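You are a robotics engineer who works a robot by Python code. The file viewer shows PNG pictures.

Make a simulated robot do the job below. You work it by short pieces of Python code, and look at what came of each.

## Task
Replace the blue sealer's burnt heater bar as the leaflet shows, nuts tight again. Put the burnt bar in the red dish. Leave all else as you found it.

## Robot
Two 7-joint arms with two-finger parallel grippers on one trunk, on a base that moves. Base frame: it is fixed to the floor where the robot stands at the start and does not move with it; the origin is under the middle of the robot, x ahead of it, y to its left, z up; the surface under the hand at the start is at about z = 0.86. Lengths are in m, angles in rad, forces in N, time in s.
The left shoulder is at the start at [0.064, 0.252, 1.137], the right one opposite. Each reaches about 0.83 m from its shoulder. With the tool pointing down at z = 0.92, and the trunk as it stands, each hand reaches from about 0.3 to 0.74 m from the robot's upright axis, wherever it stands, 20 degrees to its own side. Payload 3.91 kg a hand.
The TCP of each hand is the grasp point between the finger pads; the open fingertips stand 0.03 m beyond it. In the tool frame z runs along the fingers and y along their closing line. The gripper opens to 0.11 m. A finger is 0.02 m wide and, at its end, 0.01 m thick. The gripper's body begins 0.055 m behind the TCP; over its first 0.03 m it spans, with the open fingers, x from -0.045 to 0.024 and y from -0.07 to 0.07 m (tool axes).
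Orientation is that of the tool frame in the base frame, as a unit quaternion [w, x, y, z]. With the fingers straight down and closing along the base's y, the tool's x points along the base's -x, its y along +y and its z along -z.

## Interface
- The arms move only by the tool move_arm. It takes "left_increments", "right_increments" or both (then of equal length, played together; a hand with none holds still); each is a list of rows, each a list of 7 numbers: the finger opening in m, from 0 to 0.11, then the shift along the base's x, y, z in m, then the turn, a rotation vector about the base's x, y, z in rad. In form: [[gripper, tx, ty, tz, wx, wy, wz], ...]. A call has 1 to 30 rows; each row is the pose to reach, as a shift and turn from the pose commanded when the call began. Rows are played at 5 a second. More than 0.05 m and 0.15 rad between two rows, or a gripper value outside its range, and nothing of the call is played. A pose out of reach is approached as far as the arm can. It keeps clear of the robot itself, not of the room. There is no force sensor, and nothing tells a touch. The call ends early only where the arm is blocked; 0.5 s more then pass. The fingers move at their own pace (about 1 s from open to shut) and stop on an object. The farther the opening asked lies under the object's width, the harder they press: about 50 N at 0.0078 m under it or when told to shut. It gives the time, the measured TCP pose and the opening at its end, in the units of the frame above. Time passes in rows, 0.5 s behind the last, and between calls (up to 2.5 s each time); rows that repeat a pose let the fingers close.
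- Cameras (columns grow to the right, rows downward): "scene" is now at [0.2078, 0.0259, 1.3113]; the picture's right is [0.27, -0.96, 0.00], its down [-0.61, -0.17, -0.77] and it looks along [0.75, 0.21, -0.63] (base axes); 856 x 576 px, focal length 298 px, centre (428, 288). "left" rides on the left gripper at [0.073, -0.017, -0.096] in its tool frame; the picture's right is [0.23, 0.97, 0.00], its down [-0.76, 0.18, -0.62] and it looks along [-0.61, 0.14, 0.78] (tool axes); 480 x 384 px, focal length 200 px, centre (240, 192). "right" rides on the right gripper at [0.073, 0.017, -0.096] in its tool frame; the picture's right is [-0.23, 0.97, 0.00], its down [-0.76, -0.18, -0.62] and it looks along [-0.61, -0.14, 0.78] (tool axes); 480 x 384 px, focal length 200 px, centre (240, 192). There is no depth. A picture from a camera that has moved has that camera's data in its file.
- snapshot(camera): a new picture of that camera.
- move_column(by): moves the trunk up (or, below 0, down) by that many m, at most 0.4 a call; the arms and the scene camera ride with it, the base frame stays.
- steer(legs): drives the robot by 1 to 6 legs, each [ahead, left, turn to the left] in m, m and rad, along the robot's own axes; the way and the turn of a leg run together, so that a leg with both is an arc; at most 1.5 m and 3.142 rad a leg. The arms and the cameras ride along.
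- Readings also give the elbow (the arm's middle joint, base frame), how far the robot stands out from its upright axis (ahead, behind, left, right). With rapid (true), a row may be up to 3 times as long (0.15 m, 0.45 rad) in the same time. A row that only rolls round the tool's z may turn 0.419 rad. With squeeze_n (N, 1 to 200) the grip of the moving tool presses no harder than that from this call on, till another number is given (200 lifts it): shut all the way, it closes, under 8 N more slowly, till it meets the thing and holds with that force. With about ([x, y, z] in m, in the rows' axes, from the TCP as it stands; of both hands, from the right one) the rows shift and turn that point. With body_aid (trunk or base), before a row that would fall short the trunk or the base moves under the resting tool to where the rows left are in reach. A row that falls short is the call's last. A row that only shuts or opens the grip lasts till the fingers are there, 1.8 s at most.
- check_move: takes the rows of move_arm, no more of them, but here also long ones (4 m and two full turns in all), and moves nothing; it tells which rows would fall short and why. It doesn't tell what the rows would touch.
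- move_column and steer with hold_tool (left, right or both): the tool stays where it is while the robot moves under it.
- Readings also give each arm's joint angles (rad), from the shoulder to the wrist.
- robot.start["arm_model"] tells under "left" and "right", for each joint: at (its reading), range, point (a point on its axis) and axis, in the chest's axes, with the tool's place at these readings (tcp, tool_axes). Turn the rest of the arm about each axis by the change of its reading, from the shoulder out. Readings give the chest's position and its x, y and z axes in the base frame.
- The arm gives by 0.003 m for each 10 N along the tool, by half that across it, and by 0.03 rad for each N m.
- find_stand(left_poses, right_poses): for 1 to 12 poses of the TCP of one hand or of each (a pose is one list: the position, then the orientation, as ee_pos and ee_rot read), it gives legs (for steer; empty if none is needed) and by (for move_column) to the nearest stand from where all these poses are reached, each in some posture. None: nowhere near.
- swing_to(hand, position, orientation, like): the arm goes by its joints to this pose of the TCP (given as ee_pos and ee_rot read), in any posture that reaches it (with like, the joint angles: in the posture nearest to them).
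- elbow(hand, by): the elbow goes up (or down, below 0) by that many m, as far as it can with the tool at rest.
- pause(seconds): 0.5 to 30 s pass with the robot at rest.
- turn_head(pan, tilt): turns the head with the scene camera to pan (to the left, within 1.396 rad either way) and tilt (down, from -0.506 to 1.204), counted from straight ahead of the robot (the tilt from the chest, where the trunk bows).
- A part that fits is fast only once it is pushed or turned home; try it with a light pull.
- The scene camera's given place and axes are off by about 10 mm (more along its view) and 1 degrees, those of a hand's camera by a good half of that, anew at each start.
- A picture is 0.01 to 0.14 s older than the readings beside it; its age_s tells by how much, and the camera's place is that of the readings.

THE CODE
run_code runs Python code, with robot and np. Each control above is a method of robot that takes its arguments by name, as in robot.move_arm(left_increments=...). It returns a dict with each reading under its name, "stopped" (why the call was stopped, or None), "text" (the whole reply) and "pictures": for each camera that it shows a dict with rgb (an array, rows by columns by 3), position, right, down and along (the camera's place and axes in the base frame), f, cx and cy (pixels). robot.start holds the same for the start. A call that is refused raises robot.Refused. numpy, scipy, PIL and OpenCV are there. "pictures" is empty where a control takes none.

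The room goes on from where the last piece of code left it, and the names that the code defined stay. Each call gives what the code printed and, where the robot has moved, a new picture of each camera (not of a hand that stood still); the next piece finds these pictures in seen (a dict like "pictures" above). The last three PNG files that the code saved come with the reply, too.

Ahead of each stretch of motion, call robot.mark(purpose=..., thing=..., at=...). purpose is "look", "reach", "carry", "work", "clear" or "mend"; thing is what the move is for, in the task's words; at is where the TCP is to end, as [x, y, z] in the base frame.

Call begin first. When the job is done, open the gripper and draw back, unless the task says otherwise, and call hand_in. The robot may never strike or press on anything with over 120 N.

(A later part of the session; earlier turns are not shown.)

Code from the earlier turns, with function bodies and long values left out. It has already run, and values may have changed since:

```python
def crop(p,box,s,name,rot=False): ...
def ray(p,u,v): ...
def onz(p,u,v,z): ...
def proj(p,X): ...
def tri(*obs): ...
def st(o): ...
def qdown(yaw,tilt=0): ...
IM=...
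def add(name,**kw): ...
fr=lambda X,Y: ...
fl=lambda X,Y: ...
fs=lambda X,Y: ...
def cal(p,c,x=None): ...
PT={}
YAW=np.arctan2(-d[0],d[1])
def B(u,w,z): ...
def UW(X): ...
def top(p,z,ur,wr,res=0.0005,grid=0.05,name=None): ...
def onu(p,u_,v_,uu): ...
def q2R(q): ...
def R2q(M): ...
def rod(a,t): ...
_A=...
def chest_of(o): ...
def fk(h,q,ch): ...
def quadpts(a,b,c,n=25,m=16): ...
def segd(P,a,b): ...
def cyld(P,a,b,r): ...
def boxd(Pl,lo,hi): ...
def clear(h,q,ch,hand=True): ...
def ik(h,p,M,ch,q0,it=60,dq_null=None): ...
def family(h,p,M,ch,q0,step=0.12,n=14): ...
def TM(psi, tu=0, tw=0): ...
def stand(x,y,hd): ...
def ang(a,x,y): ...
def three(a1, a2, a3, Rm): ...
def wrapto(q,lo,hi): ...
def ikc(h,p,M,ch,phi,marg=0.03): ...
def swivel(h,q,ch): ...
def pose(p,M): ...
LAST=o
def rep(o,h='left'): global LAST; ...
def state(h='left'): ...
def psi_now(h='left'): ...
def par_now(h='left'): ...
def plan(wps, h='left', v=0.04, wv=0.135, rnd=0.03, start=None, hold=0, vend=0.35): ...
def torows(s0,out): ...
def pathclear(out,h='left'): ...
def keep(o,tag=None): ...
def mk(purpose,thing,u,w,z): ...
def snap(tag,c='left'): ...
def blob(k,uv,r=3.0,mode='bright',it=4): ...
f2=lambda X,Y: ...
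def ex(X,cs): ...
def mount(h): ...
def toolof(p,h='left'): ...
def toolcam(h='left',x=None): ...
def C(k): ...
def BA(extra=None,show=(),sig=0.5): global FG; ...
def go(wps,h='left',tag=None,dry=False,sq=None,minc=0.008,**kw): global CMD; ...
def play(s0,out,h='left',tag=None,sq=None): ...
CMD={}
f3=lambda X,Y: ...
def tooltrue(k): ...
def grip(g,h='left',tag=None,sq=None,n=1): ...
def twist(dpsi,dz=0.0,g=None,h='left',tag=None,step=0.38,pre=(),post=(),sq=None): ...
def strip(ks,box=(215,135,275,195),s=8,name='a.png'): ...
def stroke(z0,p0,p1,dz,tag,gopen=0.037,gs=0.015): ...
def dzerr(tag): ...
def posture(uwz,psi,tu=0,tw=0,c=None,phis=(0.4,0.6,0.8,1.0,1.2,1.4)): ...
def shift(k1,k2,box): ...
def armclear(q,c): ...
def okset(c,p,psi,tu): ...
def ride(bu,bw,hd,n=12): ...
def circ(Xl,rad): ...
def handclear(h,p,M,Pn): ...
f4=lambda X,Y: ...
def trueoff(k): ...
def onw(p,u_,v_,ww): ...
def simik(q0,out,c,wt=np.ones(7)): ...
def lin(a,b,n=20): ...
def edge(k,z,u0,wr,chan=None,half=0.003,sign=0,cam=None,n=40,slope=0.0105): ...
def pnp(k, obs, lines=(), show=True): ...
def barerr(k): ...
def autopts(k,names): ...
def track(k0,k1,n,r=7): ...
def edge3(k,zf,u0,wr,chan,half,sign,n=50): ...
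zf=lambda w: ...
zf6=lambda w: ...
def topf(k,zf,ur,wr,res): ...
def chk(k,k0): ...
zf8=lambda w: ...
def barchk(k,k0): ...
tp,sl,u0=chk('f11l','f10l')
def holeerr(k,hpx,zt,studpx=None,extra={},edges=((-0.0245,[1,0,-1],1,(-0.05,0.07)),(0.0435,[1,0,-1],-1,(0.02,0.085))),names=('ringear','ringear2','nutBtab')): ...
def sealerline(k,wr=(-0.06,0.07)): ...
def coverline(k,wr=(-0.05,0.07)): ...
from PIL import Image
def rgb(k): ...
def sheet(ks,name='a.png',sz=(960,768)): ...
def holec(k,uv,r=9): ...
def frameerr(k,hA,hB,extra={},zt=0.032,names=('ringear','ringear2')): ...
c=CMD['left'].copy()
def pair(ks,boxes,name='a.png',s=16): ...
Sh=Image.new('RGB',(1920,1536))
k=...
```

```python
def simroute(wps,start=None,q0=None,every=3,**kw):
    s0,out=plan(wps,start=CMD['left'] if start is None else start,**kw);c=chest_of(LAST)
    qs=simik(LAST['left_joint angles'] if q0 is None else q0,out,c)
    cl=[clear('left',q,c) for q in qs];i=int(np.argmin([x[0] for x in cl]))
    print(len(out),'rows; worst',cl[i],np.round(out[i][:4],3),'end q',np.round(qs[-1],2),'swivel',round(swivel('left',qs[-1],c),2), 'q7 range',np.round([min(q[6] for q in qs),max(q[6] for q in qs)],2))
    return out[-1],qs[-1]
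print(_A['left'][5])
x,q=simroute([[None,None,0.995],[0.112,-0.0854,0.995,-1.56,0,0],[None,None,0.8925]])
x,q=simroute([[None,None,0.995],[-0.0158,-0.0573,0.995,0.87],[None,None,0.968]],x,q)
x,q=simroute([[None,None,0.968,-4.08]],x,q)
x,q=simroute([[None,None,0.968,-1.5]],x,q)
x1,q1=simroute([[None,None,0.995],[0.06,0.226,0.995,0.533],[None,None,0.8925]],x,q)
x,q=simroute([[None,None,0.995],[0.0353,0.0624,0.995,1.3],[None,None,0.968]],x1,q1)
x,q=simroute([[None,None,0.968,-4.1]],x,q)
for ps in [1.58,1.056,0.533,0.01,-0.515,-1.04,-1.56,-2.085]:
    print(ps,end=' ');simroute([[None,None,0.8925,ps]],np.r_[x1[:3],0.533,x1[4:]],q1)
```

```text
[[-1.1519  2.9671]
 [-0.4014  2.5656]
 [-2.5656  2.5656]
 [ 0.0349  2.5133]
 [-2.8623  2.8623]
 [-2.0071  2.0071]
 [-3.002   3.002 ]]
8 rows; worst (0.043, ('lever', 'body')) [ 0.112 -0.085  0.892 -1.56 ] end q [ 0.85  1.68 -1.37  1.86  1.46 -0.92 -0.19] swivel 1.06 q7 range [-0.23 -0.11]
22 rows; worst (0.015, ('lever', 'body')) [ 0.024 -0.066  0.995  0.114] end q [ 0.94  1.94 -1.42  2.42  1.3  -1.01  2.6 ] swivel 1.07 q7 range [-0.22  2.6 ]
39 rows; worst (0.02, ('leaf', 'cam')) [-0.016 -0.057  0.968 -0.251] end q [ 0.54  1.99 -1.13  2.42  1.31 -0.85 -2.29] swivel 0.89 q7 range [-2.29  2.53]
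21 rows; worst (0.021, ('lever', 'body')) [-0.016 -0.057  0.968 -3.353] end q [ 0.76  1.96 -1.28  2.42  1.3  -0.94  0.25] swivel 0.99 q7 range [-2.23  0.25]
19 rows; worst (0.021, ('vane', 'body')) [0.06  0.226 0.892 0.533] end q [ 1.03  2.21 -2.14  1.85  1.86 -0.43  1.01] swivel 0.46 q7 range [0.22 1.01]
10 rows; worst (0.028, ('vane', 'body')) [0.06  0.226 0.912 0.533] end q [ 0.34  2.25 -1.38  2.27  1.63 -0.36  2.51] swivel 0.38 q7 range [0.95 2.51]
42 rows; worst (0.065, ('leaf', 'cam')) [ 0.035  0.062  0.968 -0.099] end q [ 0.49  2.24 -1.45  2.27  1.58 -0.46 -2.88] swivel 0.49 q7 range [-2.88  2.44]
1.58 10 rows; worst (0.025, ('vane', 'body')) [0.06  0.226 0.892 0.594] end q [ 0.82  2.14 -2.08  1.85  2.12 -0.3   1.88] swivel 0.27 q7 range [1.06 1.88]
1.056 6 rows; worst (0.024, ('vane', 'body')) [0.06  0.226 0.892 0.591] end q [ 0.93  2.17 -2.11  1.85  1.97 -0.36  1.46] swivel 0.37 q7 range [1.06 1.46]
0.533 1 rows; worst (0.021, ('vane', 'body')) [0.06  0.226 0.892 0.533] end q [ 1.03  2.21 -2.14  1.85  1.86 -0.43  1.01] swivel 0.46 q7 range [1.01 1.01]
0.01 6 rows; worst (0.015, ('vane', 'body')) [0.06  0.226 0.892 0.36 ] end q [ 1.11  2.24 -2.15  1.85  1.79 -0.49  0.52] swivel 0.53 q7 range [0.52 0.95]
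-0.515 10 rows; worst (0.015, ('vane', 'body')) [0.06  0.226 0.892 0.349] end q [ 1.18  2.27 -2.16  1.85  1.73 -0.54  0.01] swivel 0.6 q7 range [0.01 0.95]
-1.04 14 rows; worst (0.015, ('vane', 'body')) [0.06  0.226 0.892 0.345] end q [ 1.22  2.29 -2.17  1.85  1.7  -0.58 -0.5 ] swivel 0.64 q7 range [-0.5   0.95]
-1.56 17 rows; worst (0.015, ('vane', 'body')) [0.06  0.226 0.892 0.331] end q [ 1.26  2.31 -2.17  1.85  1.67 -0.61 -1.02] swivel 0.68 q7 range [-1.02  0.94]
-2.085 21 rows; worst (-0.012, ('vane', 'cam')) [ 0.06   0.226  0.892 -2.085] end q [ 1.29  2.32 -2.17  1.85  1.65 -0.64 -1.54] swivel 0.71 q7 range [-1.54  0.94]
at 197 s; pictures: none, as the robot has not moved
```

```python
mk('clear','white frame',0.0081,0.004,0.997)
grip(0.088)
go([[None,None,0.999]],tag='h6l',vend=0.7)
mk('reach','nut',0.1112,-0.0854,0.8925)
go([[0.04,-0.02,1.002,None,None,None,0.075],[0.1108,-0.0854,0.985,-1.56,0,0,0.042],[None,None,0.918]],tag='i1l')
sheet(['h6l','i1l'])
```

```text
t=197.4 stop=None uwz=[0.0085 0.0037 0.9625] psi=-1.5788 lean(u,w)=(-0.0030,-0.0026) open=0.0882 q=[0.904, 2.105, -1.538, 2.365, 1.349, -0.834, -0.082] swivel=0.89 clear=(0.079, ('leaf', 'fore'))
   1 rows; meas-cmd [ 0.0004 -0.0003  0.0018 -0.0035 -0.0012 -0.0057] ["left joints allow a turn about the tool's z of: [2.967, -3.142]"]
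t=198.4 stop=None uwz=[0.009  0.0041 0.9986] psi=-1.5788 lean(u,w)=(-0.0015,-0.0013) open=0.0882 q=[0.937, 2.197, -1.45, 2.409, 1.478, -0.911, -0.166] swivel=0.95 clear=(0.064, ('leaf', 'body'))
   2 rows; meas-cmd [ 0.0009  0.0001 -0.0004 -0.0035  0.0003 -0.0044] ["left joints allow a turn about the tool's z of: [2.793, -3.142]"]
   cam-cmd [ 0.0003  0.0003 -0.0002] [-0.0058  0.0014 -0.0062]
t=200.3 stop=None uwz=[ 0.1098 -0.0848  0.9189] psi=-1.5604 lean(u,w)=(-0.0045,-0.0039) open=0.0423 q=[0.862, 1.73, -1.339, 1.902, 1.492, -0.974, -0.202] swivel=1.09 clear=(0.047, ('lever', 'body'))
   7 rows; meas-cmd [-0.001   0.0006  0.0009 -0.0004 -0.0045 -0.0039] ["left joints allow a turn about the tool's z of: [2.793, -3.142]"]
   cam-cmd [ 0.0002  0.0013 -0.0003] [-0.0083  0.0018 -0.001 ]
at 200 s; pictures: scene, left, a.png
```

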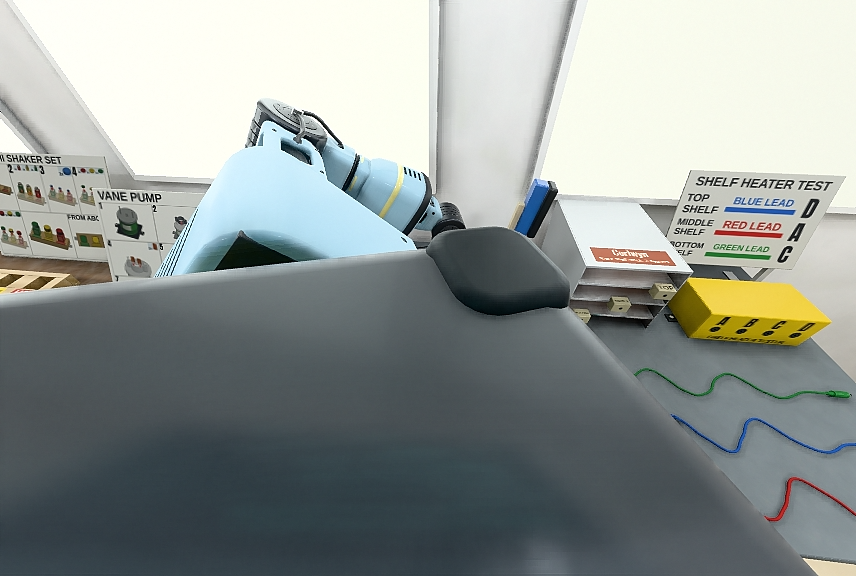

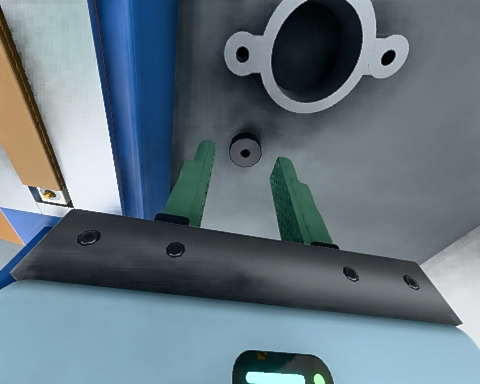

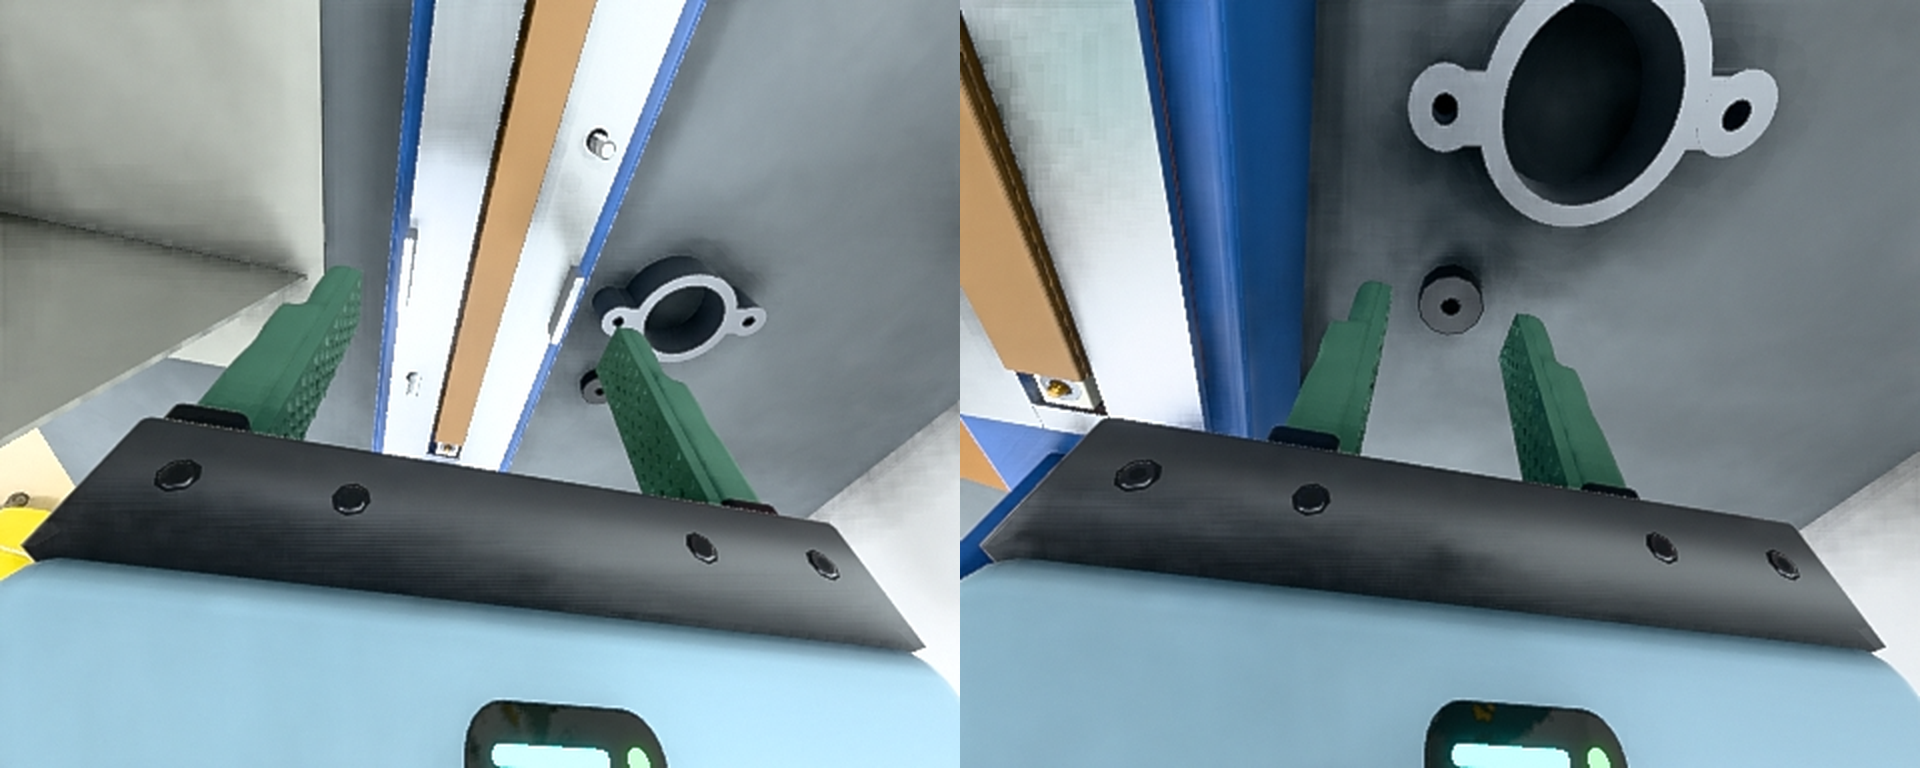

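```python
def nuttool(k,uv,zt,r=5):
    h=blob(k,blob(k,uv,r,'dark'),r,'dark');o_,d_=ray(toolcam(),*h);return np.round(h,2),o_+d_*(zt-o_[2])/d_[2]
k='i1l';pnp(k,autopts(k,['ringear','ringear2','nutBtab']));tp=trueoff(k);print(tp,tp-CMD['left'][:6])
print(nuttool(k,(245,153),tp[2]-0.8734))
for kk,uv in [('b9l',(244.5,170.5)),('b10l',(244,170.5)),('b11l',(244,170.5)),('b12l',(244,171)),('a12l',(244.5,170.5)),('a14l',(244.5,170.5)),('a15l',(244,170.5))]:
    print(kk,nuttool(kk,uv,0.0195,6))
print('tool axis px',[np.round(proj(toolcam(),np.array([0,0,z])),2) for z in (0.018,0.019,0.020,0.021,0.022)])
print(UW(PT['nutBtab']))
```

```text
code22:9: RuntimeWarning: invalid value encountered in scalar divide
  u,v=(w*xx).sum()/w.sum(),(w*yy).sum()/w.sum()
Traceback (most recent call last):
  File "code105", line 3, in <module>
    k='i1l';pnp(k,autopts(k,['ringear','ringear2','nutBtab']));tp=trueoff(k);print(tp,tp-CMD['left'][:6])
                  ~~~~~~~^^^^^^^^^^^^^^^^^^^^^^^^^^^^^^^^^^^^
  File "code73", line 8, in autopts
    if n in('ringear','ringear2'): out[n]=blob(k,blob(k,uv,5,'dark'),3.8,'dark')
                                          ~~~~^^^^^^^^^^^^^^^^^^^^^^^^^^^^^^^^^^
  File "code22", line 7, in blob
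    x0,y0=int(u-r-2),int(v-r-2);sub=g[y0:y0+int(2*r+6),x0:x0+int(2*r+6)];yy,xx=np.mgrid[:sub.shape[0],:sub.shape[1]];xx=xx+x0+.5;yy=yy+y0+.5
          ~~~^^^^^^^
ValueError: cannot convert float NaN to integer
at 200 s; pictures: none, as the robot has not moved
```

```python
k='i1l'
ob={'ringear':blob(k,(242.5,53.5),11,'dark'),'ringear2':blob(k,(388,57.5),11,'dark'),'nutBtab':blob(k,(245.3,153.3),7,'dark')};print(ob)
pnp(k,ob);tp=trueoff(k);print(tp,tp-CMD['left'][:6])
print(nuttool(k,(245,153),tp[2]-0.8734,7))
for kk,uv in [('b9l',(244.5,170.5)),('b10l',(244,170.5)),('b11l',(244,170.5)),('b12l',(244,171)),('a12l',(244.5,170.5)),('a14l',(244.5,170.5)),('a15l',(244,170.5))]:
    print(kk,nuttool(kk,uv,0.0195,8))
print('tool axis px',[np.round(proj(toolcam(),np.array([0,0,z])),2) for z in (0.018,0.019,0.020,0.021,0.022)])
print(UW(PT['nutBtab']))
```

```text
{'ringear': (np.float64(242.63), np.float64(54.41)), 'ringear2': (np.float64(388.29), np.float64(57.74)), 'nutBtab': (np.float64(245.41), np.float64(153.43))}
i1l {'ringear': [-0.2, -0.2], 'ringear2': [0.0, 0.2], 'nutBtab': [0.2, 0.1]}
[ 0.1112 -0.0842  0.9182 -1.5614 -0.0025 -0.0081] [ 0.0004  0.0012  0.0002 -0.0014 -0.0025 -0.0081]
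(array([245.41, 153.43]), array([-0.0005,  0.0011,  0.0448]))
b9l (array([244.32, 170.51]), array([-0.0004, -0.0001,  0.0195]))
b10l (array([244.35, 170.5 ]), array([-0.0004, -0.0001,  0.0195]))
b11l (array([244.37, 170.58]), array([-0.0004, -0.0001,  0.0195]))
b12l (array([244.39, 171.55]), array([-0.0012,  0.0001,  0.0195]))
a12l (array([244.55, 170.72]), array([-0.0005,  0.0001,  0.0195]))
a14l (array([244.61, 170.73]), array([-0.0005,  0.0001,  0.0195]))
a15l (array([244.12, 170.55]), array([-0.0004, -0.0002,  0.0195]))
tool axis px [array([244.63, 171.28]), array([244.62, 170.48]), array([244.6 , 169.68]), array([244.58, 168.9 ]), array([244.57, 168.12])]
[ 0.1123 -0.0851  0.8734]
at 200 s; pictures: none, as the robot has not moved
```

```python
s0,out=plan([[0.1119,-0.0860,0.8926,-1.56,0.002,0.004,0.040]],start=CMD['left'],v=0.02)
x=out[-1].copy();x[6]=0.015
play(s0,list(out)+[out[-1],x],tag='i2l')
print(nuttool('i2l',(244.5,170.5),0.0195,8))
strip(['i2l','b11l'])
```

```text
t=201.8 stop=None uwz=[ 0.1113 -0.0844  0.8926] psi=-1.5604 lean(u,w)=(0.0013,-0.0015) open=0.0241 q=[0.833, 1.679, -1.361, 1.861, 1.456, -0.93, -0.185] swivel=1.06 clear=(0.042, ('lever', 'body'))
   5 rows; meas-cmd [-0.0006  0.0016  0.     -0.0004 -0.0007 -0.0055] ["left joints allow a turn about the tool's z of: [2.793, -3.142]"]
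   cam-cmd [0.0001 0.0012 0.0004] [-0.0049  0.0017 -0.001 ]
(array([244.94, 169.71]), array([0.0003, 0.0001, 0.0195]))
at 202 s; pictures: scene, left, a.png
```

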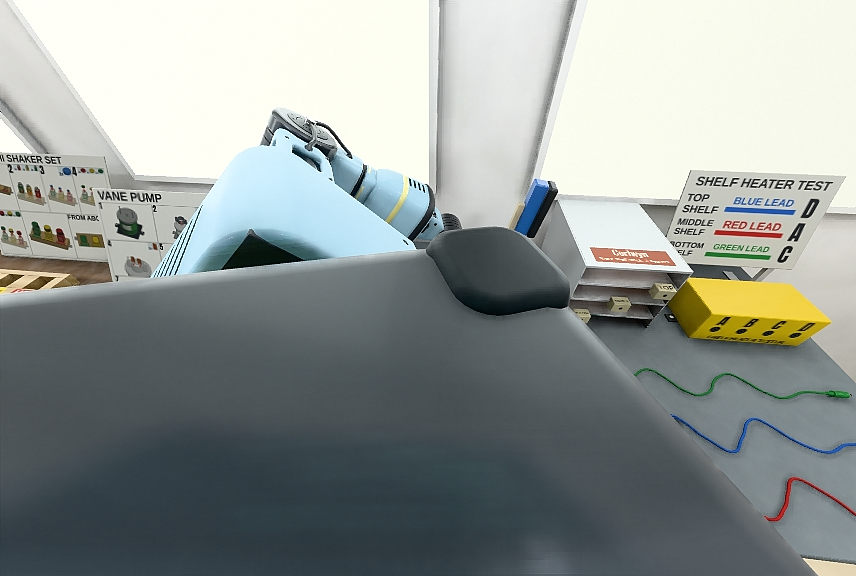

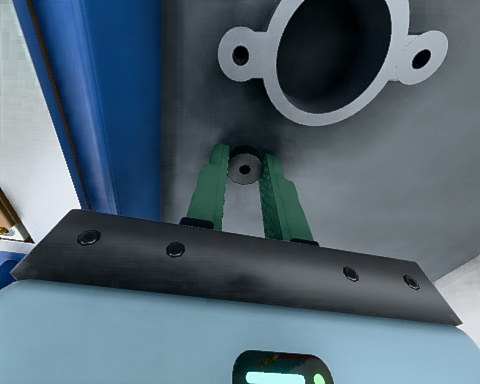

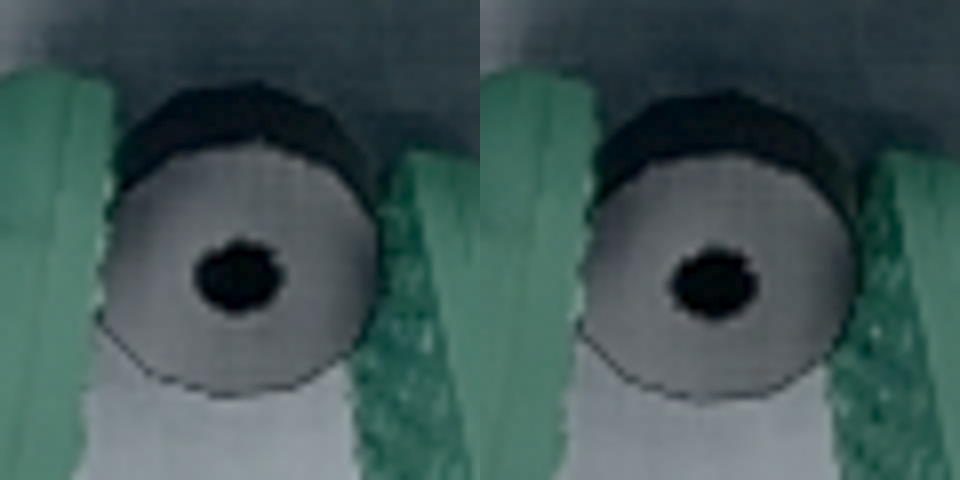

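```python
wps=[[0.112,-0.086,0.93,-1.25],[0.108,-0.075,0.997,-0.65],[0.03,-0.045,0.997,0.25],[-0.0162,-0.0578,0.995,0.87,0,0],[None,None,0.984]]
x,q=simroute(wps,wv=0.14)
go(wps,dry=True,wv=0.14)
```

```text
19 rows; worst (0.029, ('lever', 'body')) [ 0.003 -0.052  0.996  0.606] end q [ 0.93  1.97 -1.36  2.44  1.35 -1.04  2.58] swivel 1.09 q7 range [-0.11  2.58]
19 rows (0.029, 'lever', 'body', array([ 0.003, -0.052,  0.996,  0.606])) every row is in reach
at 202 s; pictures: scene
```

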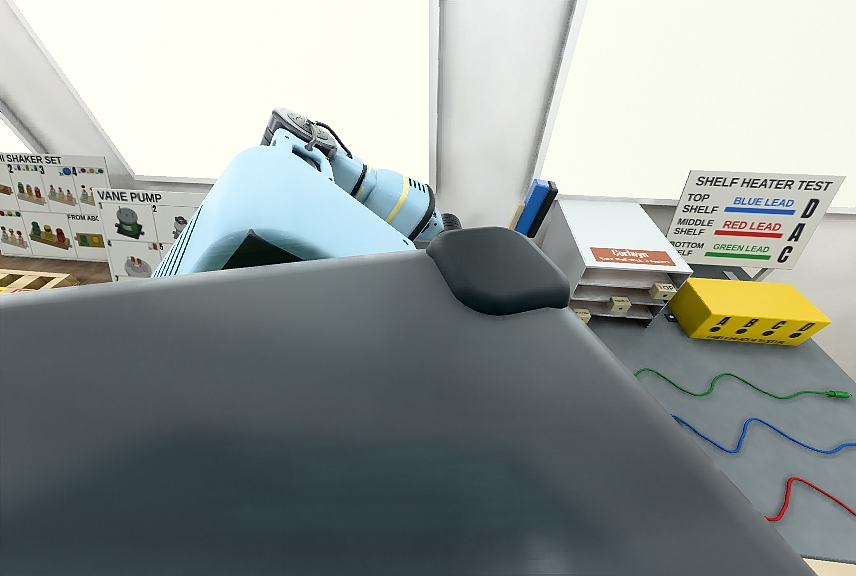

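```python
mk('carry','nut',-0.0158,-0.0573,0.969)
wps[-2][2]=0.997;wps[-1][2]=0.992
go(wps,wv=0.14,tag='i3l')
print(nuttool('i3l',(244.5,170.5),0.0195,8))
sheet(['i3l','b10l'],'b.png')
strip(['i3l','b10l'],box=(215,120,275,195),s=12)
```

```text
t=205.9 stop=None uwz=[-0.0158 -0.0582  0.9926] psi=0.8679 lean(u,w)=(-0.0033,0.0030) open=0.0241 q=[0.941, 1.993, -1.339, 2.456, 1.384, -1.054, 2.562] swivel=1.10 clear=(0.031, ('lever', 'body'))
   19 rows; meas-cmd [ 0.0004 -0.0004  0.0006 -0.0021 -0.0033  0.003 ] ["left joints allow a turn about the tool's z of: [5.585, -0.349]"]
   cam-cmd [-0.0005  0.0017  0.0012] [ 0.0018  0.0005 -0.0022]
(array([244.74, 169.68]), array([0.0003, 0.    , 0.0195]))
at 206 s; pictures: scene, left, b.png, a.png
```

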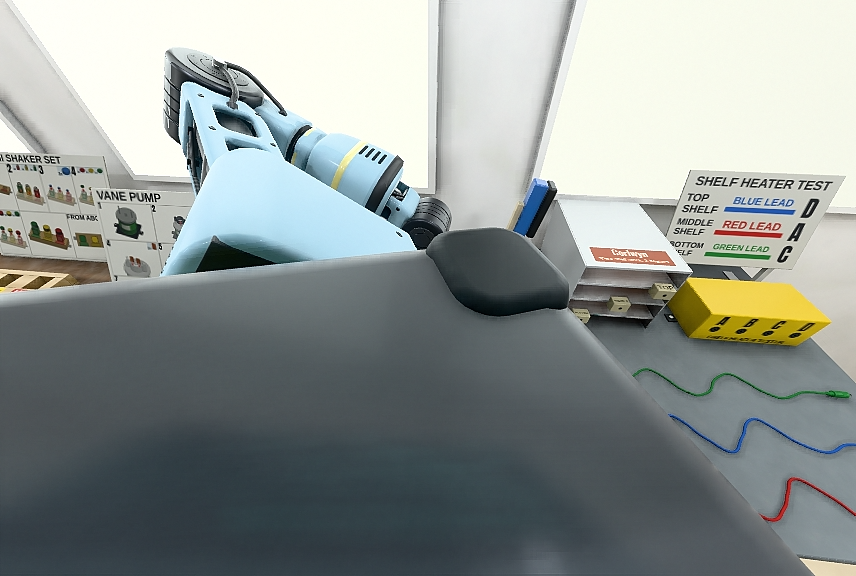

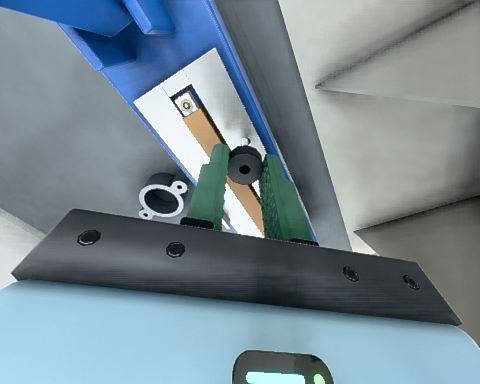

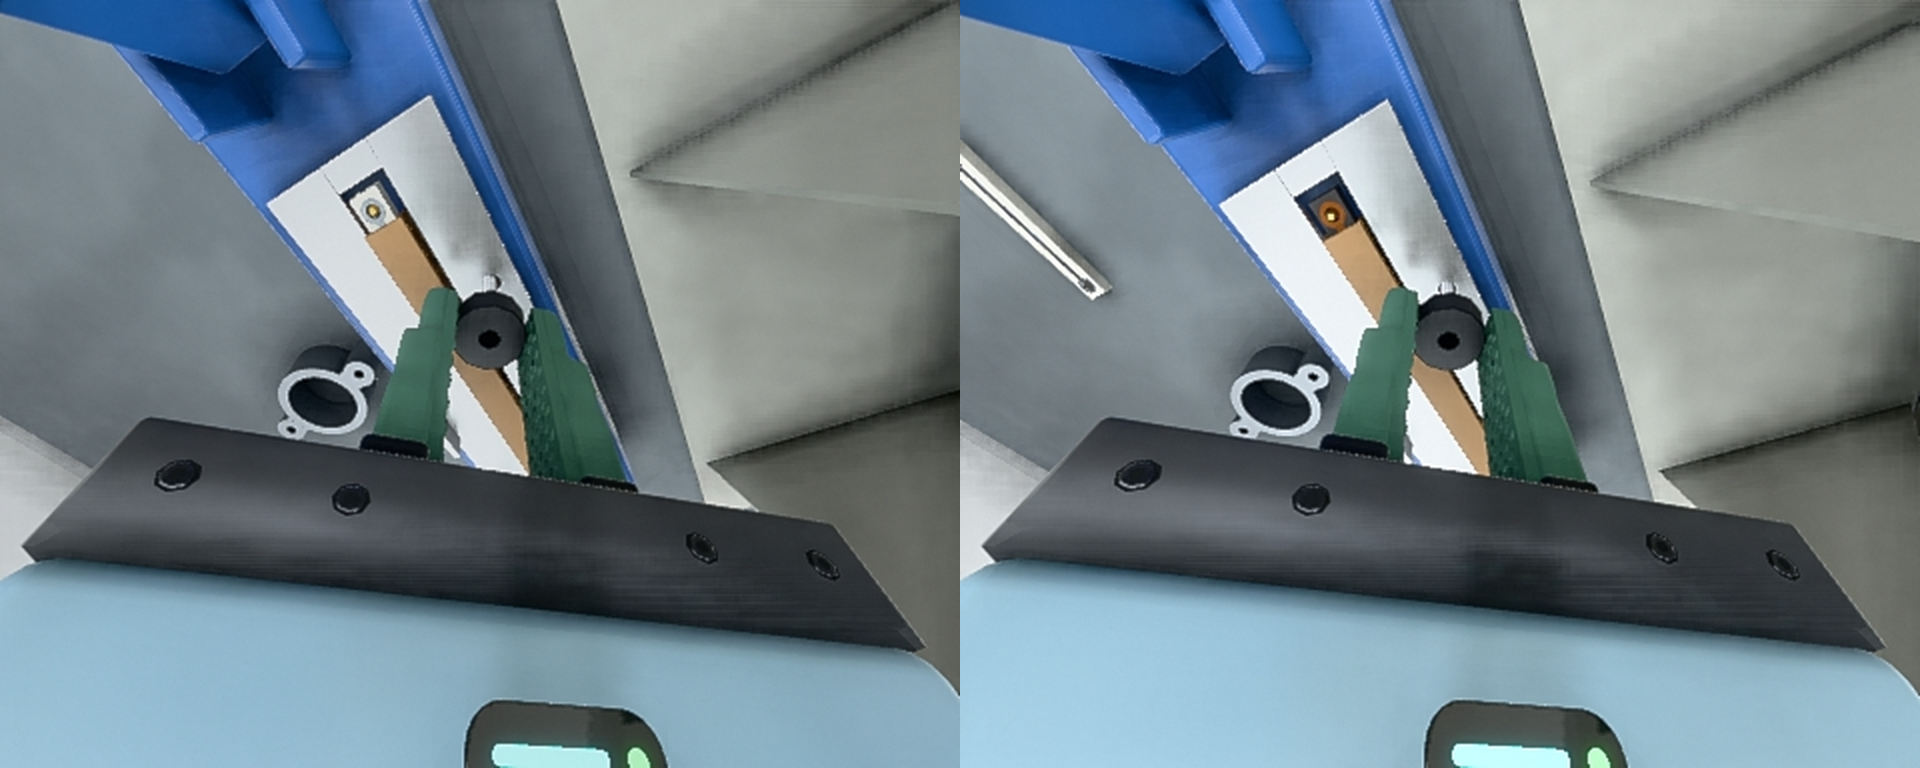

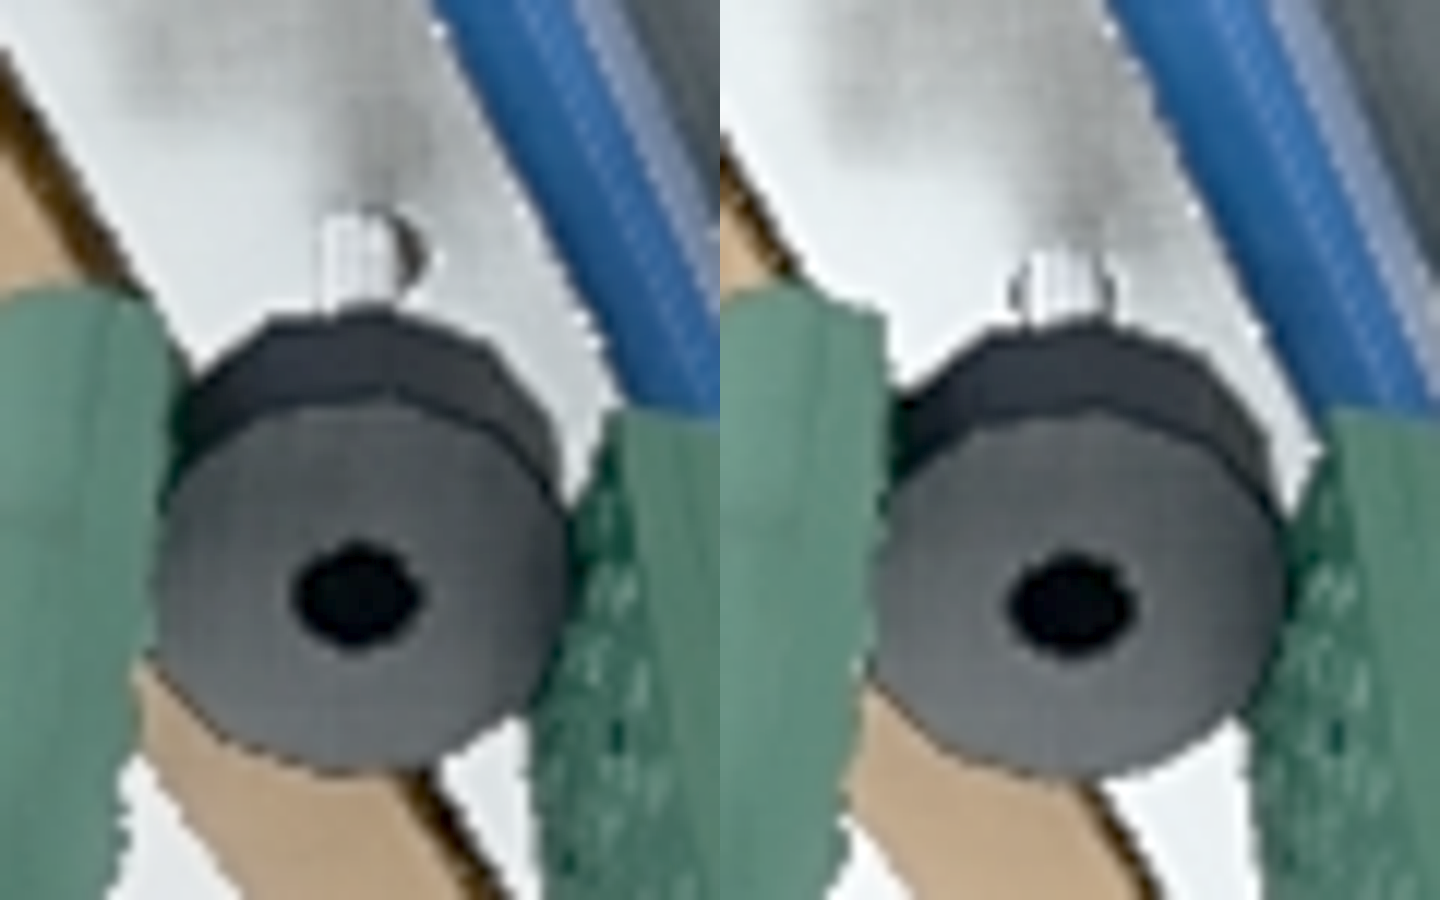

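```python
def nuterr(k,stud,ob,zt=0.0195,uv=(244.5,170.5)):
    pnp(k,ob);tp=trueoff(k);t,Mt=tooltrue(k);h,hl=nuttool(k,uv,zt,8);hb=hl+np.array([0,0,0.015])
    e=UW(t+Mt@hb)-UW(PT[stud]);print(k,'tool',tp,'off',tp-CMD['left'][:6],'hole',hl,'nut bottom - stud top',e);return e
for k in ['i3l','b10l','b9l','b4l']:
    p=proj(C(k),PT['pinR']);ob={'pinR':blob(k,blob(k,p,3.5,'yellow'),2.5,'yellow')}
    for n in ['ringear','ringear2']:
        uv=proj(C(k),PT[n]); 
        if uv[1]<218: ob[n]=blob(k,blob(k,uv,3,'dark'),2.5,'dark')
    print(ob)
    nuterr(k,'studB',ob)
    S=PT['studB'].copy();S[2]=0.9304;print('   stud base px',proj(C(k),S))
pair(['i3l','b10l'],[(166,85,206,125),(135,180,195,220)],s=12)
```

```text
{'pinR': (np.float64(186.36), np.float64(105.77)), 'ringear': (np.float64(179.45), np.float64(187.06)), 'ringear2': (np.float64(145.75), np.float64(214.96))}
i3l {'pinR': [0.5, -0.1], 'ringear': [-0.3, 0.5], 'ringear2': [-0.8, -0.4]}
i3l tool [-0.0157 -0.057   0.9934  0.8594  0.0065 -0.0016] off [ 0.0005  0.0008  0.0014 -0.0106  0.0065 -0.0016] hole [0.0003 0.     0.0195] nut bottom - stud top [0.0001 0.     0.0145]
   stud base px [244.4065 142.0769]
{'pinR': (np.float64(185.5), np.float64(108.48)), 'ringear': (np.float64(176.66), np.float64(188.52)), 'ringear2': (np.float64(141.86), np.float64(215.48))}
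b10l {'pinR': [-0.0, -0.1], 'ringear': [0.0, 0.2], 'ringear2': [-0.0, -0.2]}
b10l tool [-0.0178 -0.0585  0.9922  0.8759  0.0033  0.0011] off [-0.0016 -0.0007  0.0002  0.0059  0.0033  0.0011] hole [-0.0004 -0.0001  0.0195] nut bottom - stud top [-0.0017 -0.0009  0.0133]
   stud base px [242.6109 145.1484]
{'pinR': (np.float64(179.64), np.float64(115.93)), 'ringear': (np.float64(173.11), np.float64(197.55))}
b9l {'pinR': [0.3, -0.2], 'ringear': [-0.3, 0.6]}
b9l tool [-0.0167 -0.0582  0.9726  0.8771  0.0023  0.0029] off [-0.0005 -0.0004 -0.0194  0.0071  0.0023  0.0029] hole [-0.0004 -0.0001  0.0195] nut bottom - stud top [-0.0005 -0.0005 -0.0064]
   stud base px [243.7249 155.3447]
{'pinR': (np.float64(176.37), np.float64(118.68)), 'ringear': (np.float64(172.78), np.float64(201.0))}
b4l {'pinR': [0.3, -0.2], 'ringear': [-1.9, 0.2]}
b4l tool [-0.0169 -0.0577  0.9652  0.8803  0.0095  0.0049] off [-0.0007  0.0001 -0.0268  0.0103  0.0095  0.0049] hole [-0.0006  0.0001  0.0195] nut bottom - stud top [-0.0004  0.0004 -0.0137]
   stud base px [243.4853 159.5338]
at 206 s; pictures: a.png
```

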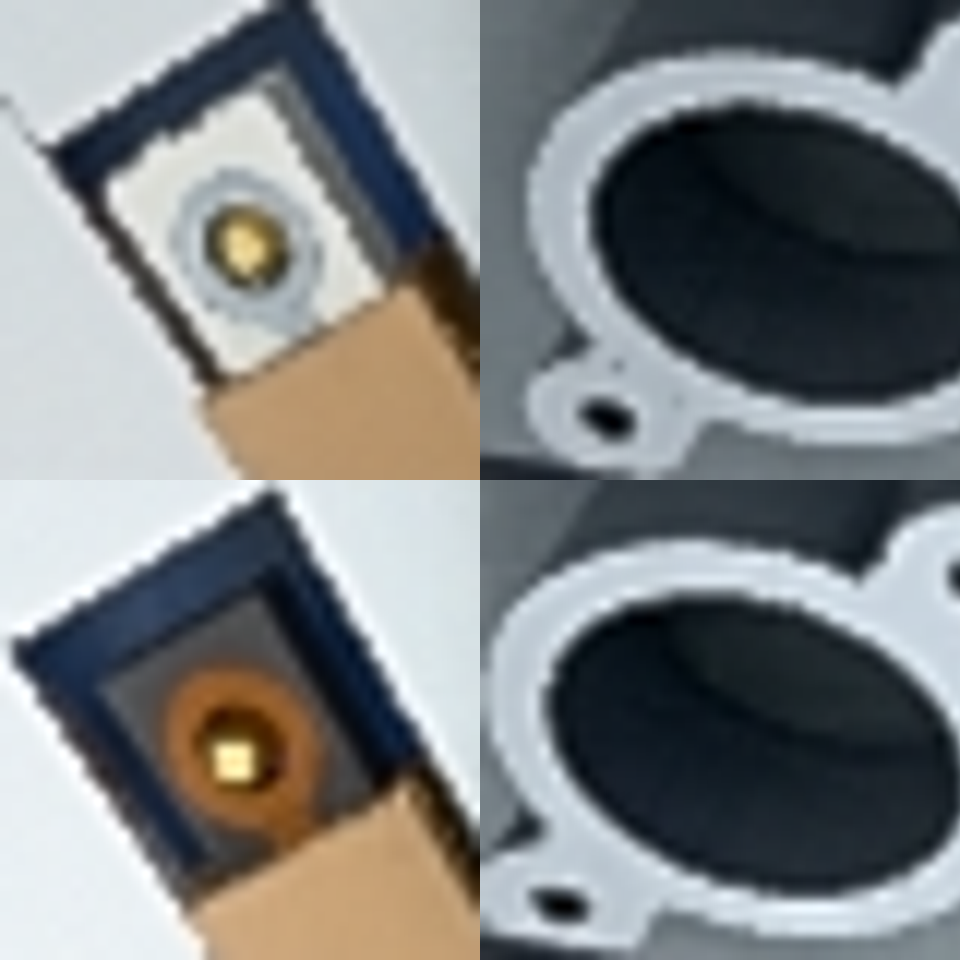

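```python
go([[-0.0164,-0.0579,0.978],[None,None,0.9672]],tag='i4l',v=0.008,rnd=0.001)
print(dzerr('i4l'))
strip(['i4l','b8l','b7l','b4l'])
```

```text
t=207.2 stop=None uwz=[-0.0165 -0.0569  0.9681] psi=0.8652 lean(u,w)=(-0.0026,0.0012) open=0.0241 q=[0.951, 1.946, -1.415, 2.429, 1.306, -1.019, 2.59] swivel=1.08 clear=(0.029, ('lever', 'body'))
   5 rows; meas-cmd [-0.0001  0.001   0.0009 -0.0048 -0.0026  0.0012] ["left joints allow a turn about the tool's z of: [6.283, -0.349]"]
   cam-cmd [0.0012 0.0019 0.001 ] [ 0.0021  0.0001 -0.0039]
0.000974839337621658
at 207 s; pictures: scene, left, a.png
```

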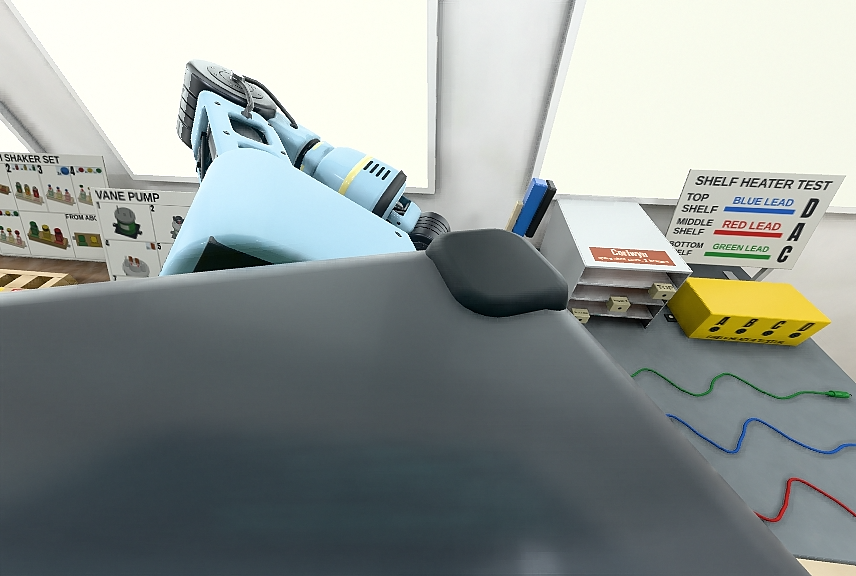

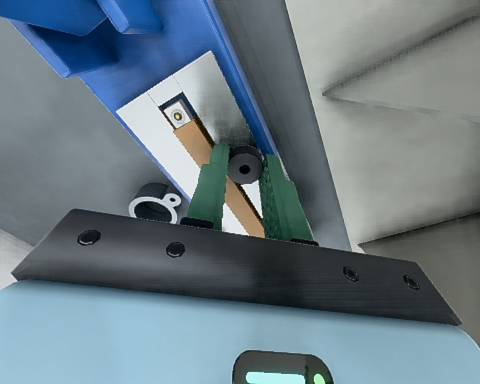

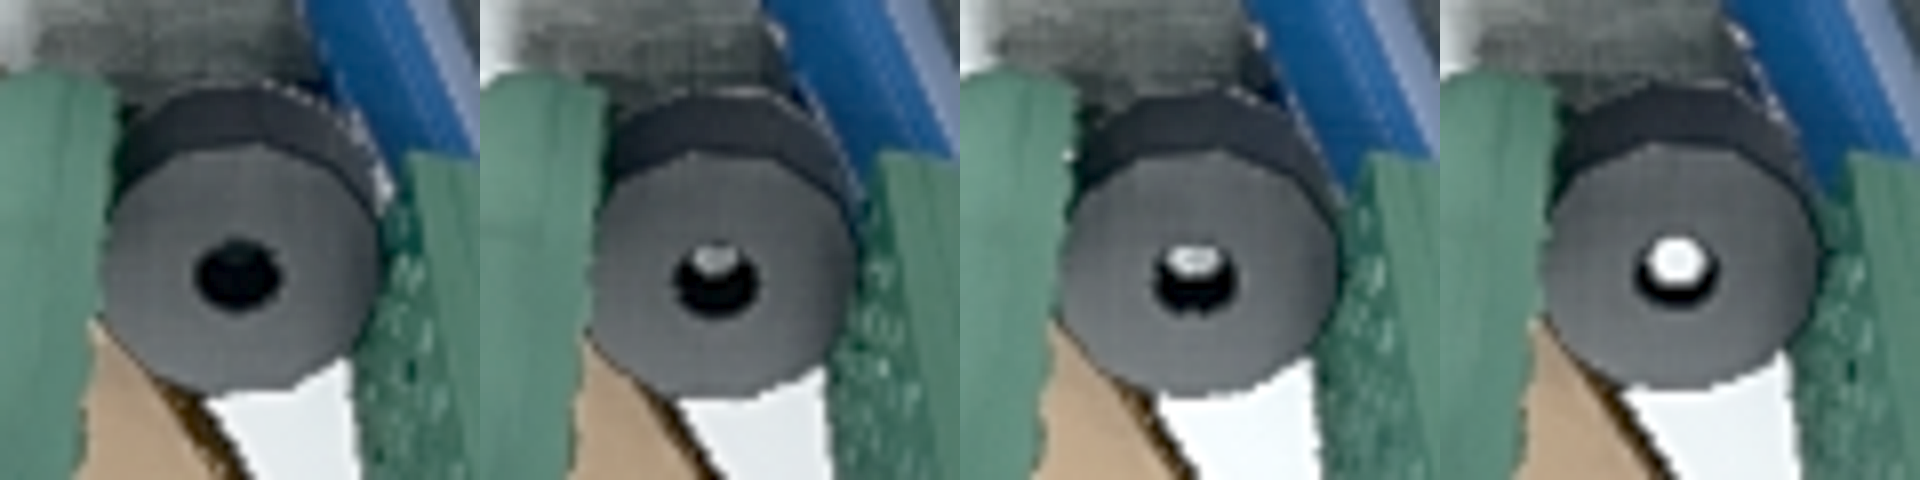

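```python
mk('work','nut',-0.0164,-0.0579,0.9655)
c=CMD['left'].copy()
# press 1 mm while the turn begins
twist(-4.08-c[3],-0.0016,tag='i5l',step=0.40)
print(dzerr('i5l'))
def strip2(ks,box=(228,154,260,186),s=14,g=0.45):
    ims=[np.array(Image.fromarray(rgb(k)).crop(box).resize(((box[2]-box[0])*s,(box[3]-box[1])*s),Image.BICUBIC)) for k in ks]
    Image.fromarray(np.hstack([(255*(i/255.)**g).astype(np.uint8) for i in ims])).save('b.png')
strip(['i4l','i5l','b8l','b7l']);strip2(['i3l','i4l','i5l','b8l'])
```

```text
t=210.5 stop=None uwz=[-0.0145 -0.0586  0.9678] psi=2.1952 lean(u,w)=(-0.0017,0.0010) open=0.0241 q=[0.532, 1.984, -1.119, 2.424, 1.314, -0.853, -2.3] swivel=0.90 clear=(0.027, ('lever', 'cam'))
   14 rows; meas-cmd [ 0.0019 -0.0007  0.0022 -0.008  -0.0017  0.001 ] ["left joints allow a turn about the tool's z of: [0.698, -5.236]"]
   cam-cmd [0.0004 0.001  0.0017] [ 0.0014  0.0014 -0.0091]
0.0019712276530937656
at 210 s; pictures: scene, left, a.png, b.png
```

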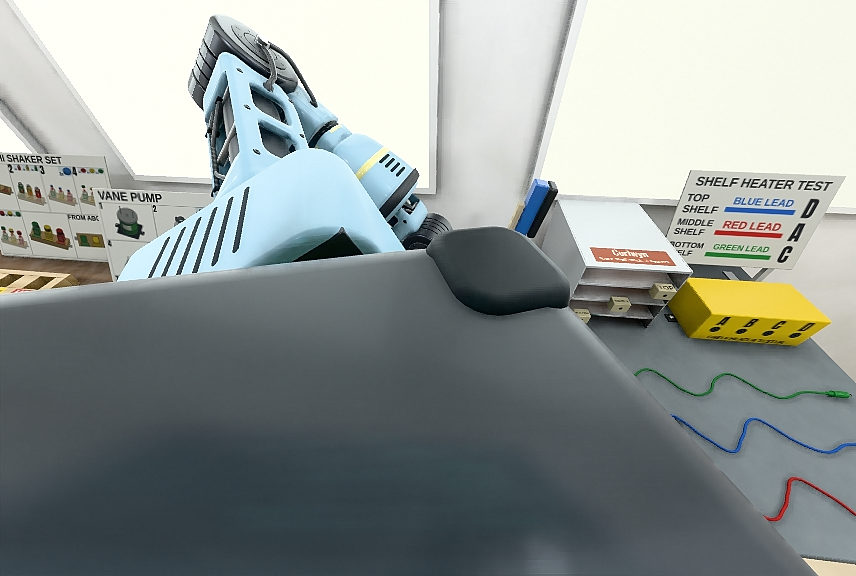

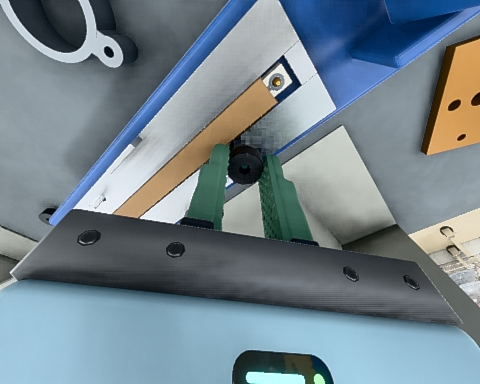

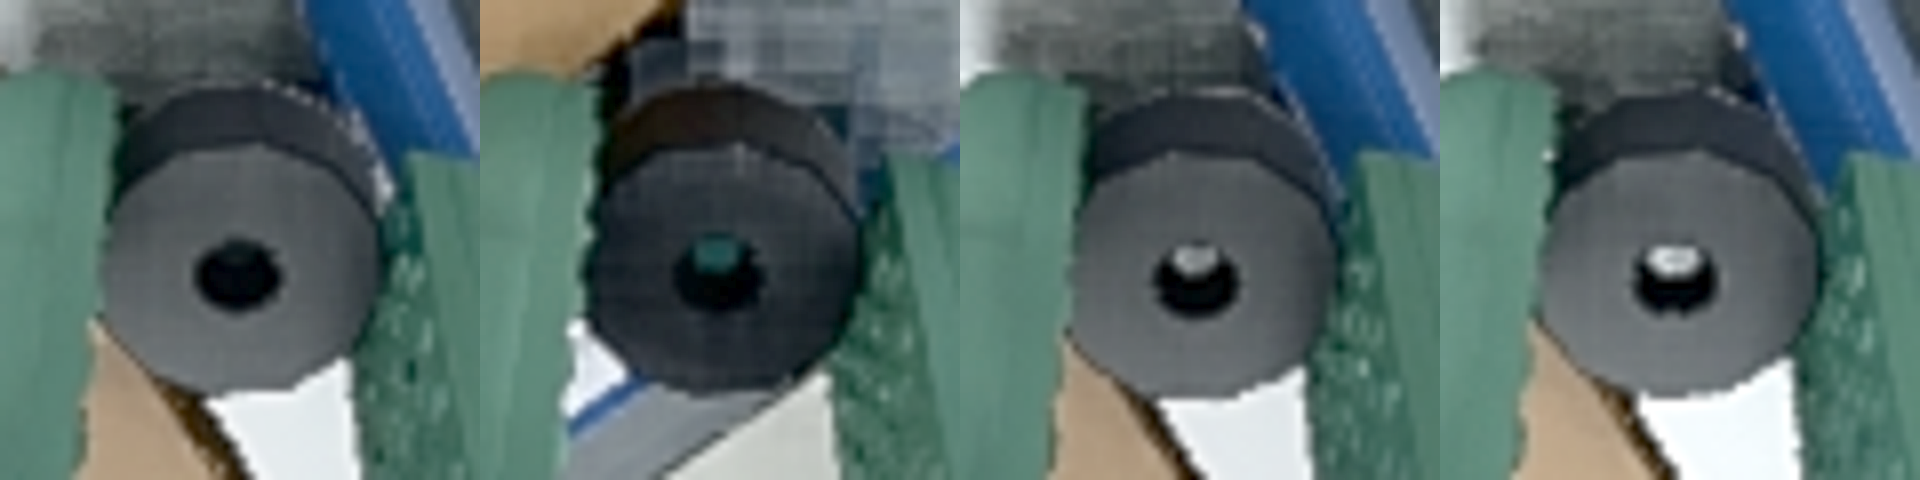

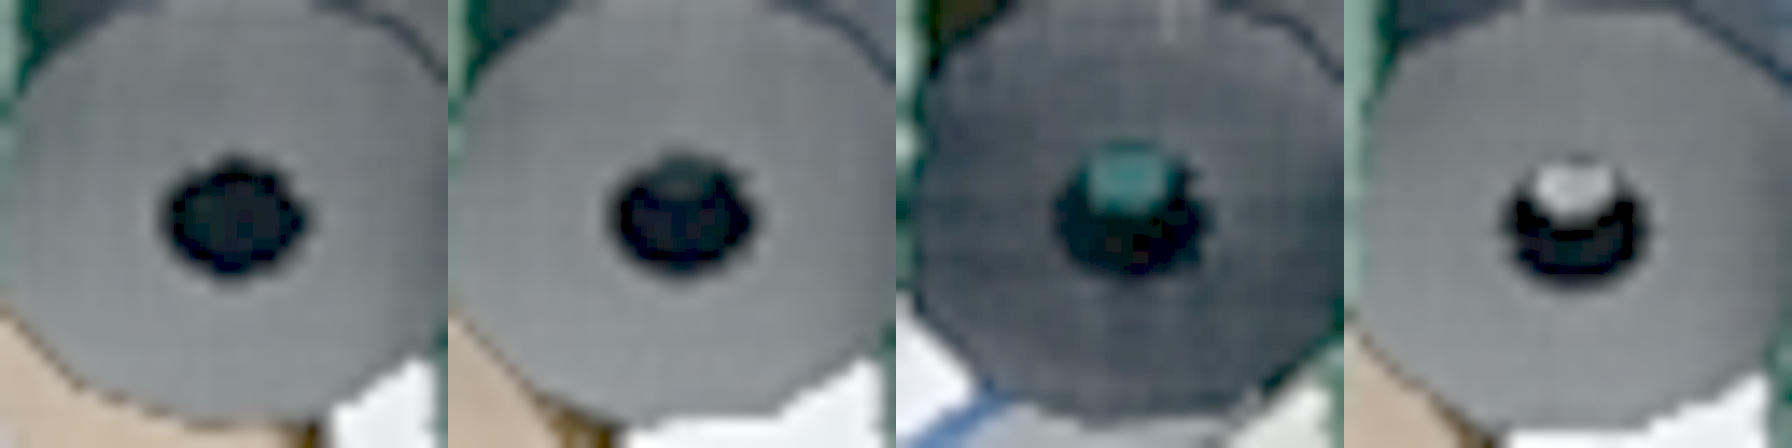

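```python
P1=-4.08;P0=P1+9*np.pi/6
CMD['left'][:2]  # unchanged
stroke(0.9667,P0,P1,-0.0011,'i6l');print(dzerr('i6l'))
stroke(0.9661,P0,P1,-0.0011,'i7l');print(dzerr('i7l'))
strip(['i5l','i6l','i7l','b3l']);strip2(['i5l','i6l','i7l','b3l'])
```

```text
t=214.4 stop=None uwz=[-0.0168 -0.0587  0.9663] psi=0.6317 lean(u,w)=(0.0010,0.0044) open=0.0241 q=[0.906, 1.943, -1.386, 2.429, 1.295, -1.009, 2.375] swivel=1.06 clear=(0.023, ('lever', 'body'))
   15 rows; meas-cmd [-0.0004 -0.0008 -0.0004 -0.0007  0.001   0.0044] ["left joints allow a turn about the tool's z of: [5.411, -0.524]"]
t=217.6 stop=None uwz=[-0.0169 -0.0588  0.9656] psi=2.1988 lean(u,w)=(-0.0051,0.0031) open=0.0238 q=[0.525, 1.983, -1.114, 2.421, 1.316, -0.852, -2.297] swivel=0.89 clear=(0.027, ('lever', 'cam'))
   14 rows; meas-cmd [-0.0005 -0.0009  0.     -0.0043 -0.0051  0.0031] ["left joints allow a turn about the tool's z of: [0.698, -5.236]"]
   cam-cmd [ 0.0006  0.0027 -0.0003] [ 0.0026  0.0058 -0.0058]
-0.00016346811963940944
t=221.6 stop=None uwz=[-0.016  -0.0588  0.9668] psi=0.6298 lean(u,w)=(0.0039,0.0010) open=0.0238 q=[0.902, 1.944, -1.382, 2.435, 1.292, -1.004, 2.375] swivel=1.05 clear=(0.023, ('lever', 'body'))
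   15 rows; meas-cmd [ 0.0004 -0.0009  0.0007 -0.0026  0.0039  0.001 ] ["left joints allow a turn about the tool's z of: [5.411, -0.524]"]
t=224.8 stop=None uwz=[-0.0152 -0.0587  0.9648] psi=2.1996 lean(u,w)=(0.0010,0.0017) open=0.0238 q=[0.527, 1.991, -1.11, 2.428, 1.311, -0.845, -2.293] swivel=0.89 clear=(0.026, ('lever', 'cam'))
   14 rows; meas-cmd [ 0.0012 -0.0008 -0.0002 -0.0036  0.001   0.0017] ["left joints allow a turn about the tool's z of: [0.698, -5.236]"]
   cam-cmd [0.0005 0.0008 0.0005] [ 0.0021  0.0001 -0.0046]
0.00014452899173800215
at 225 s; pictures: scene, a.png, b.png
```

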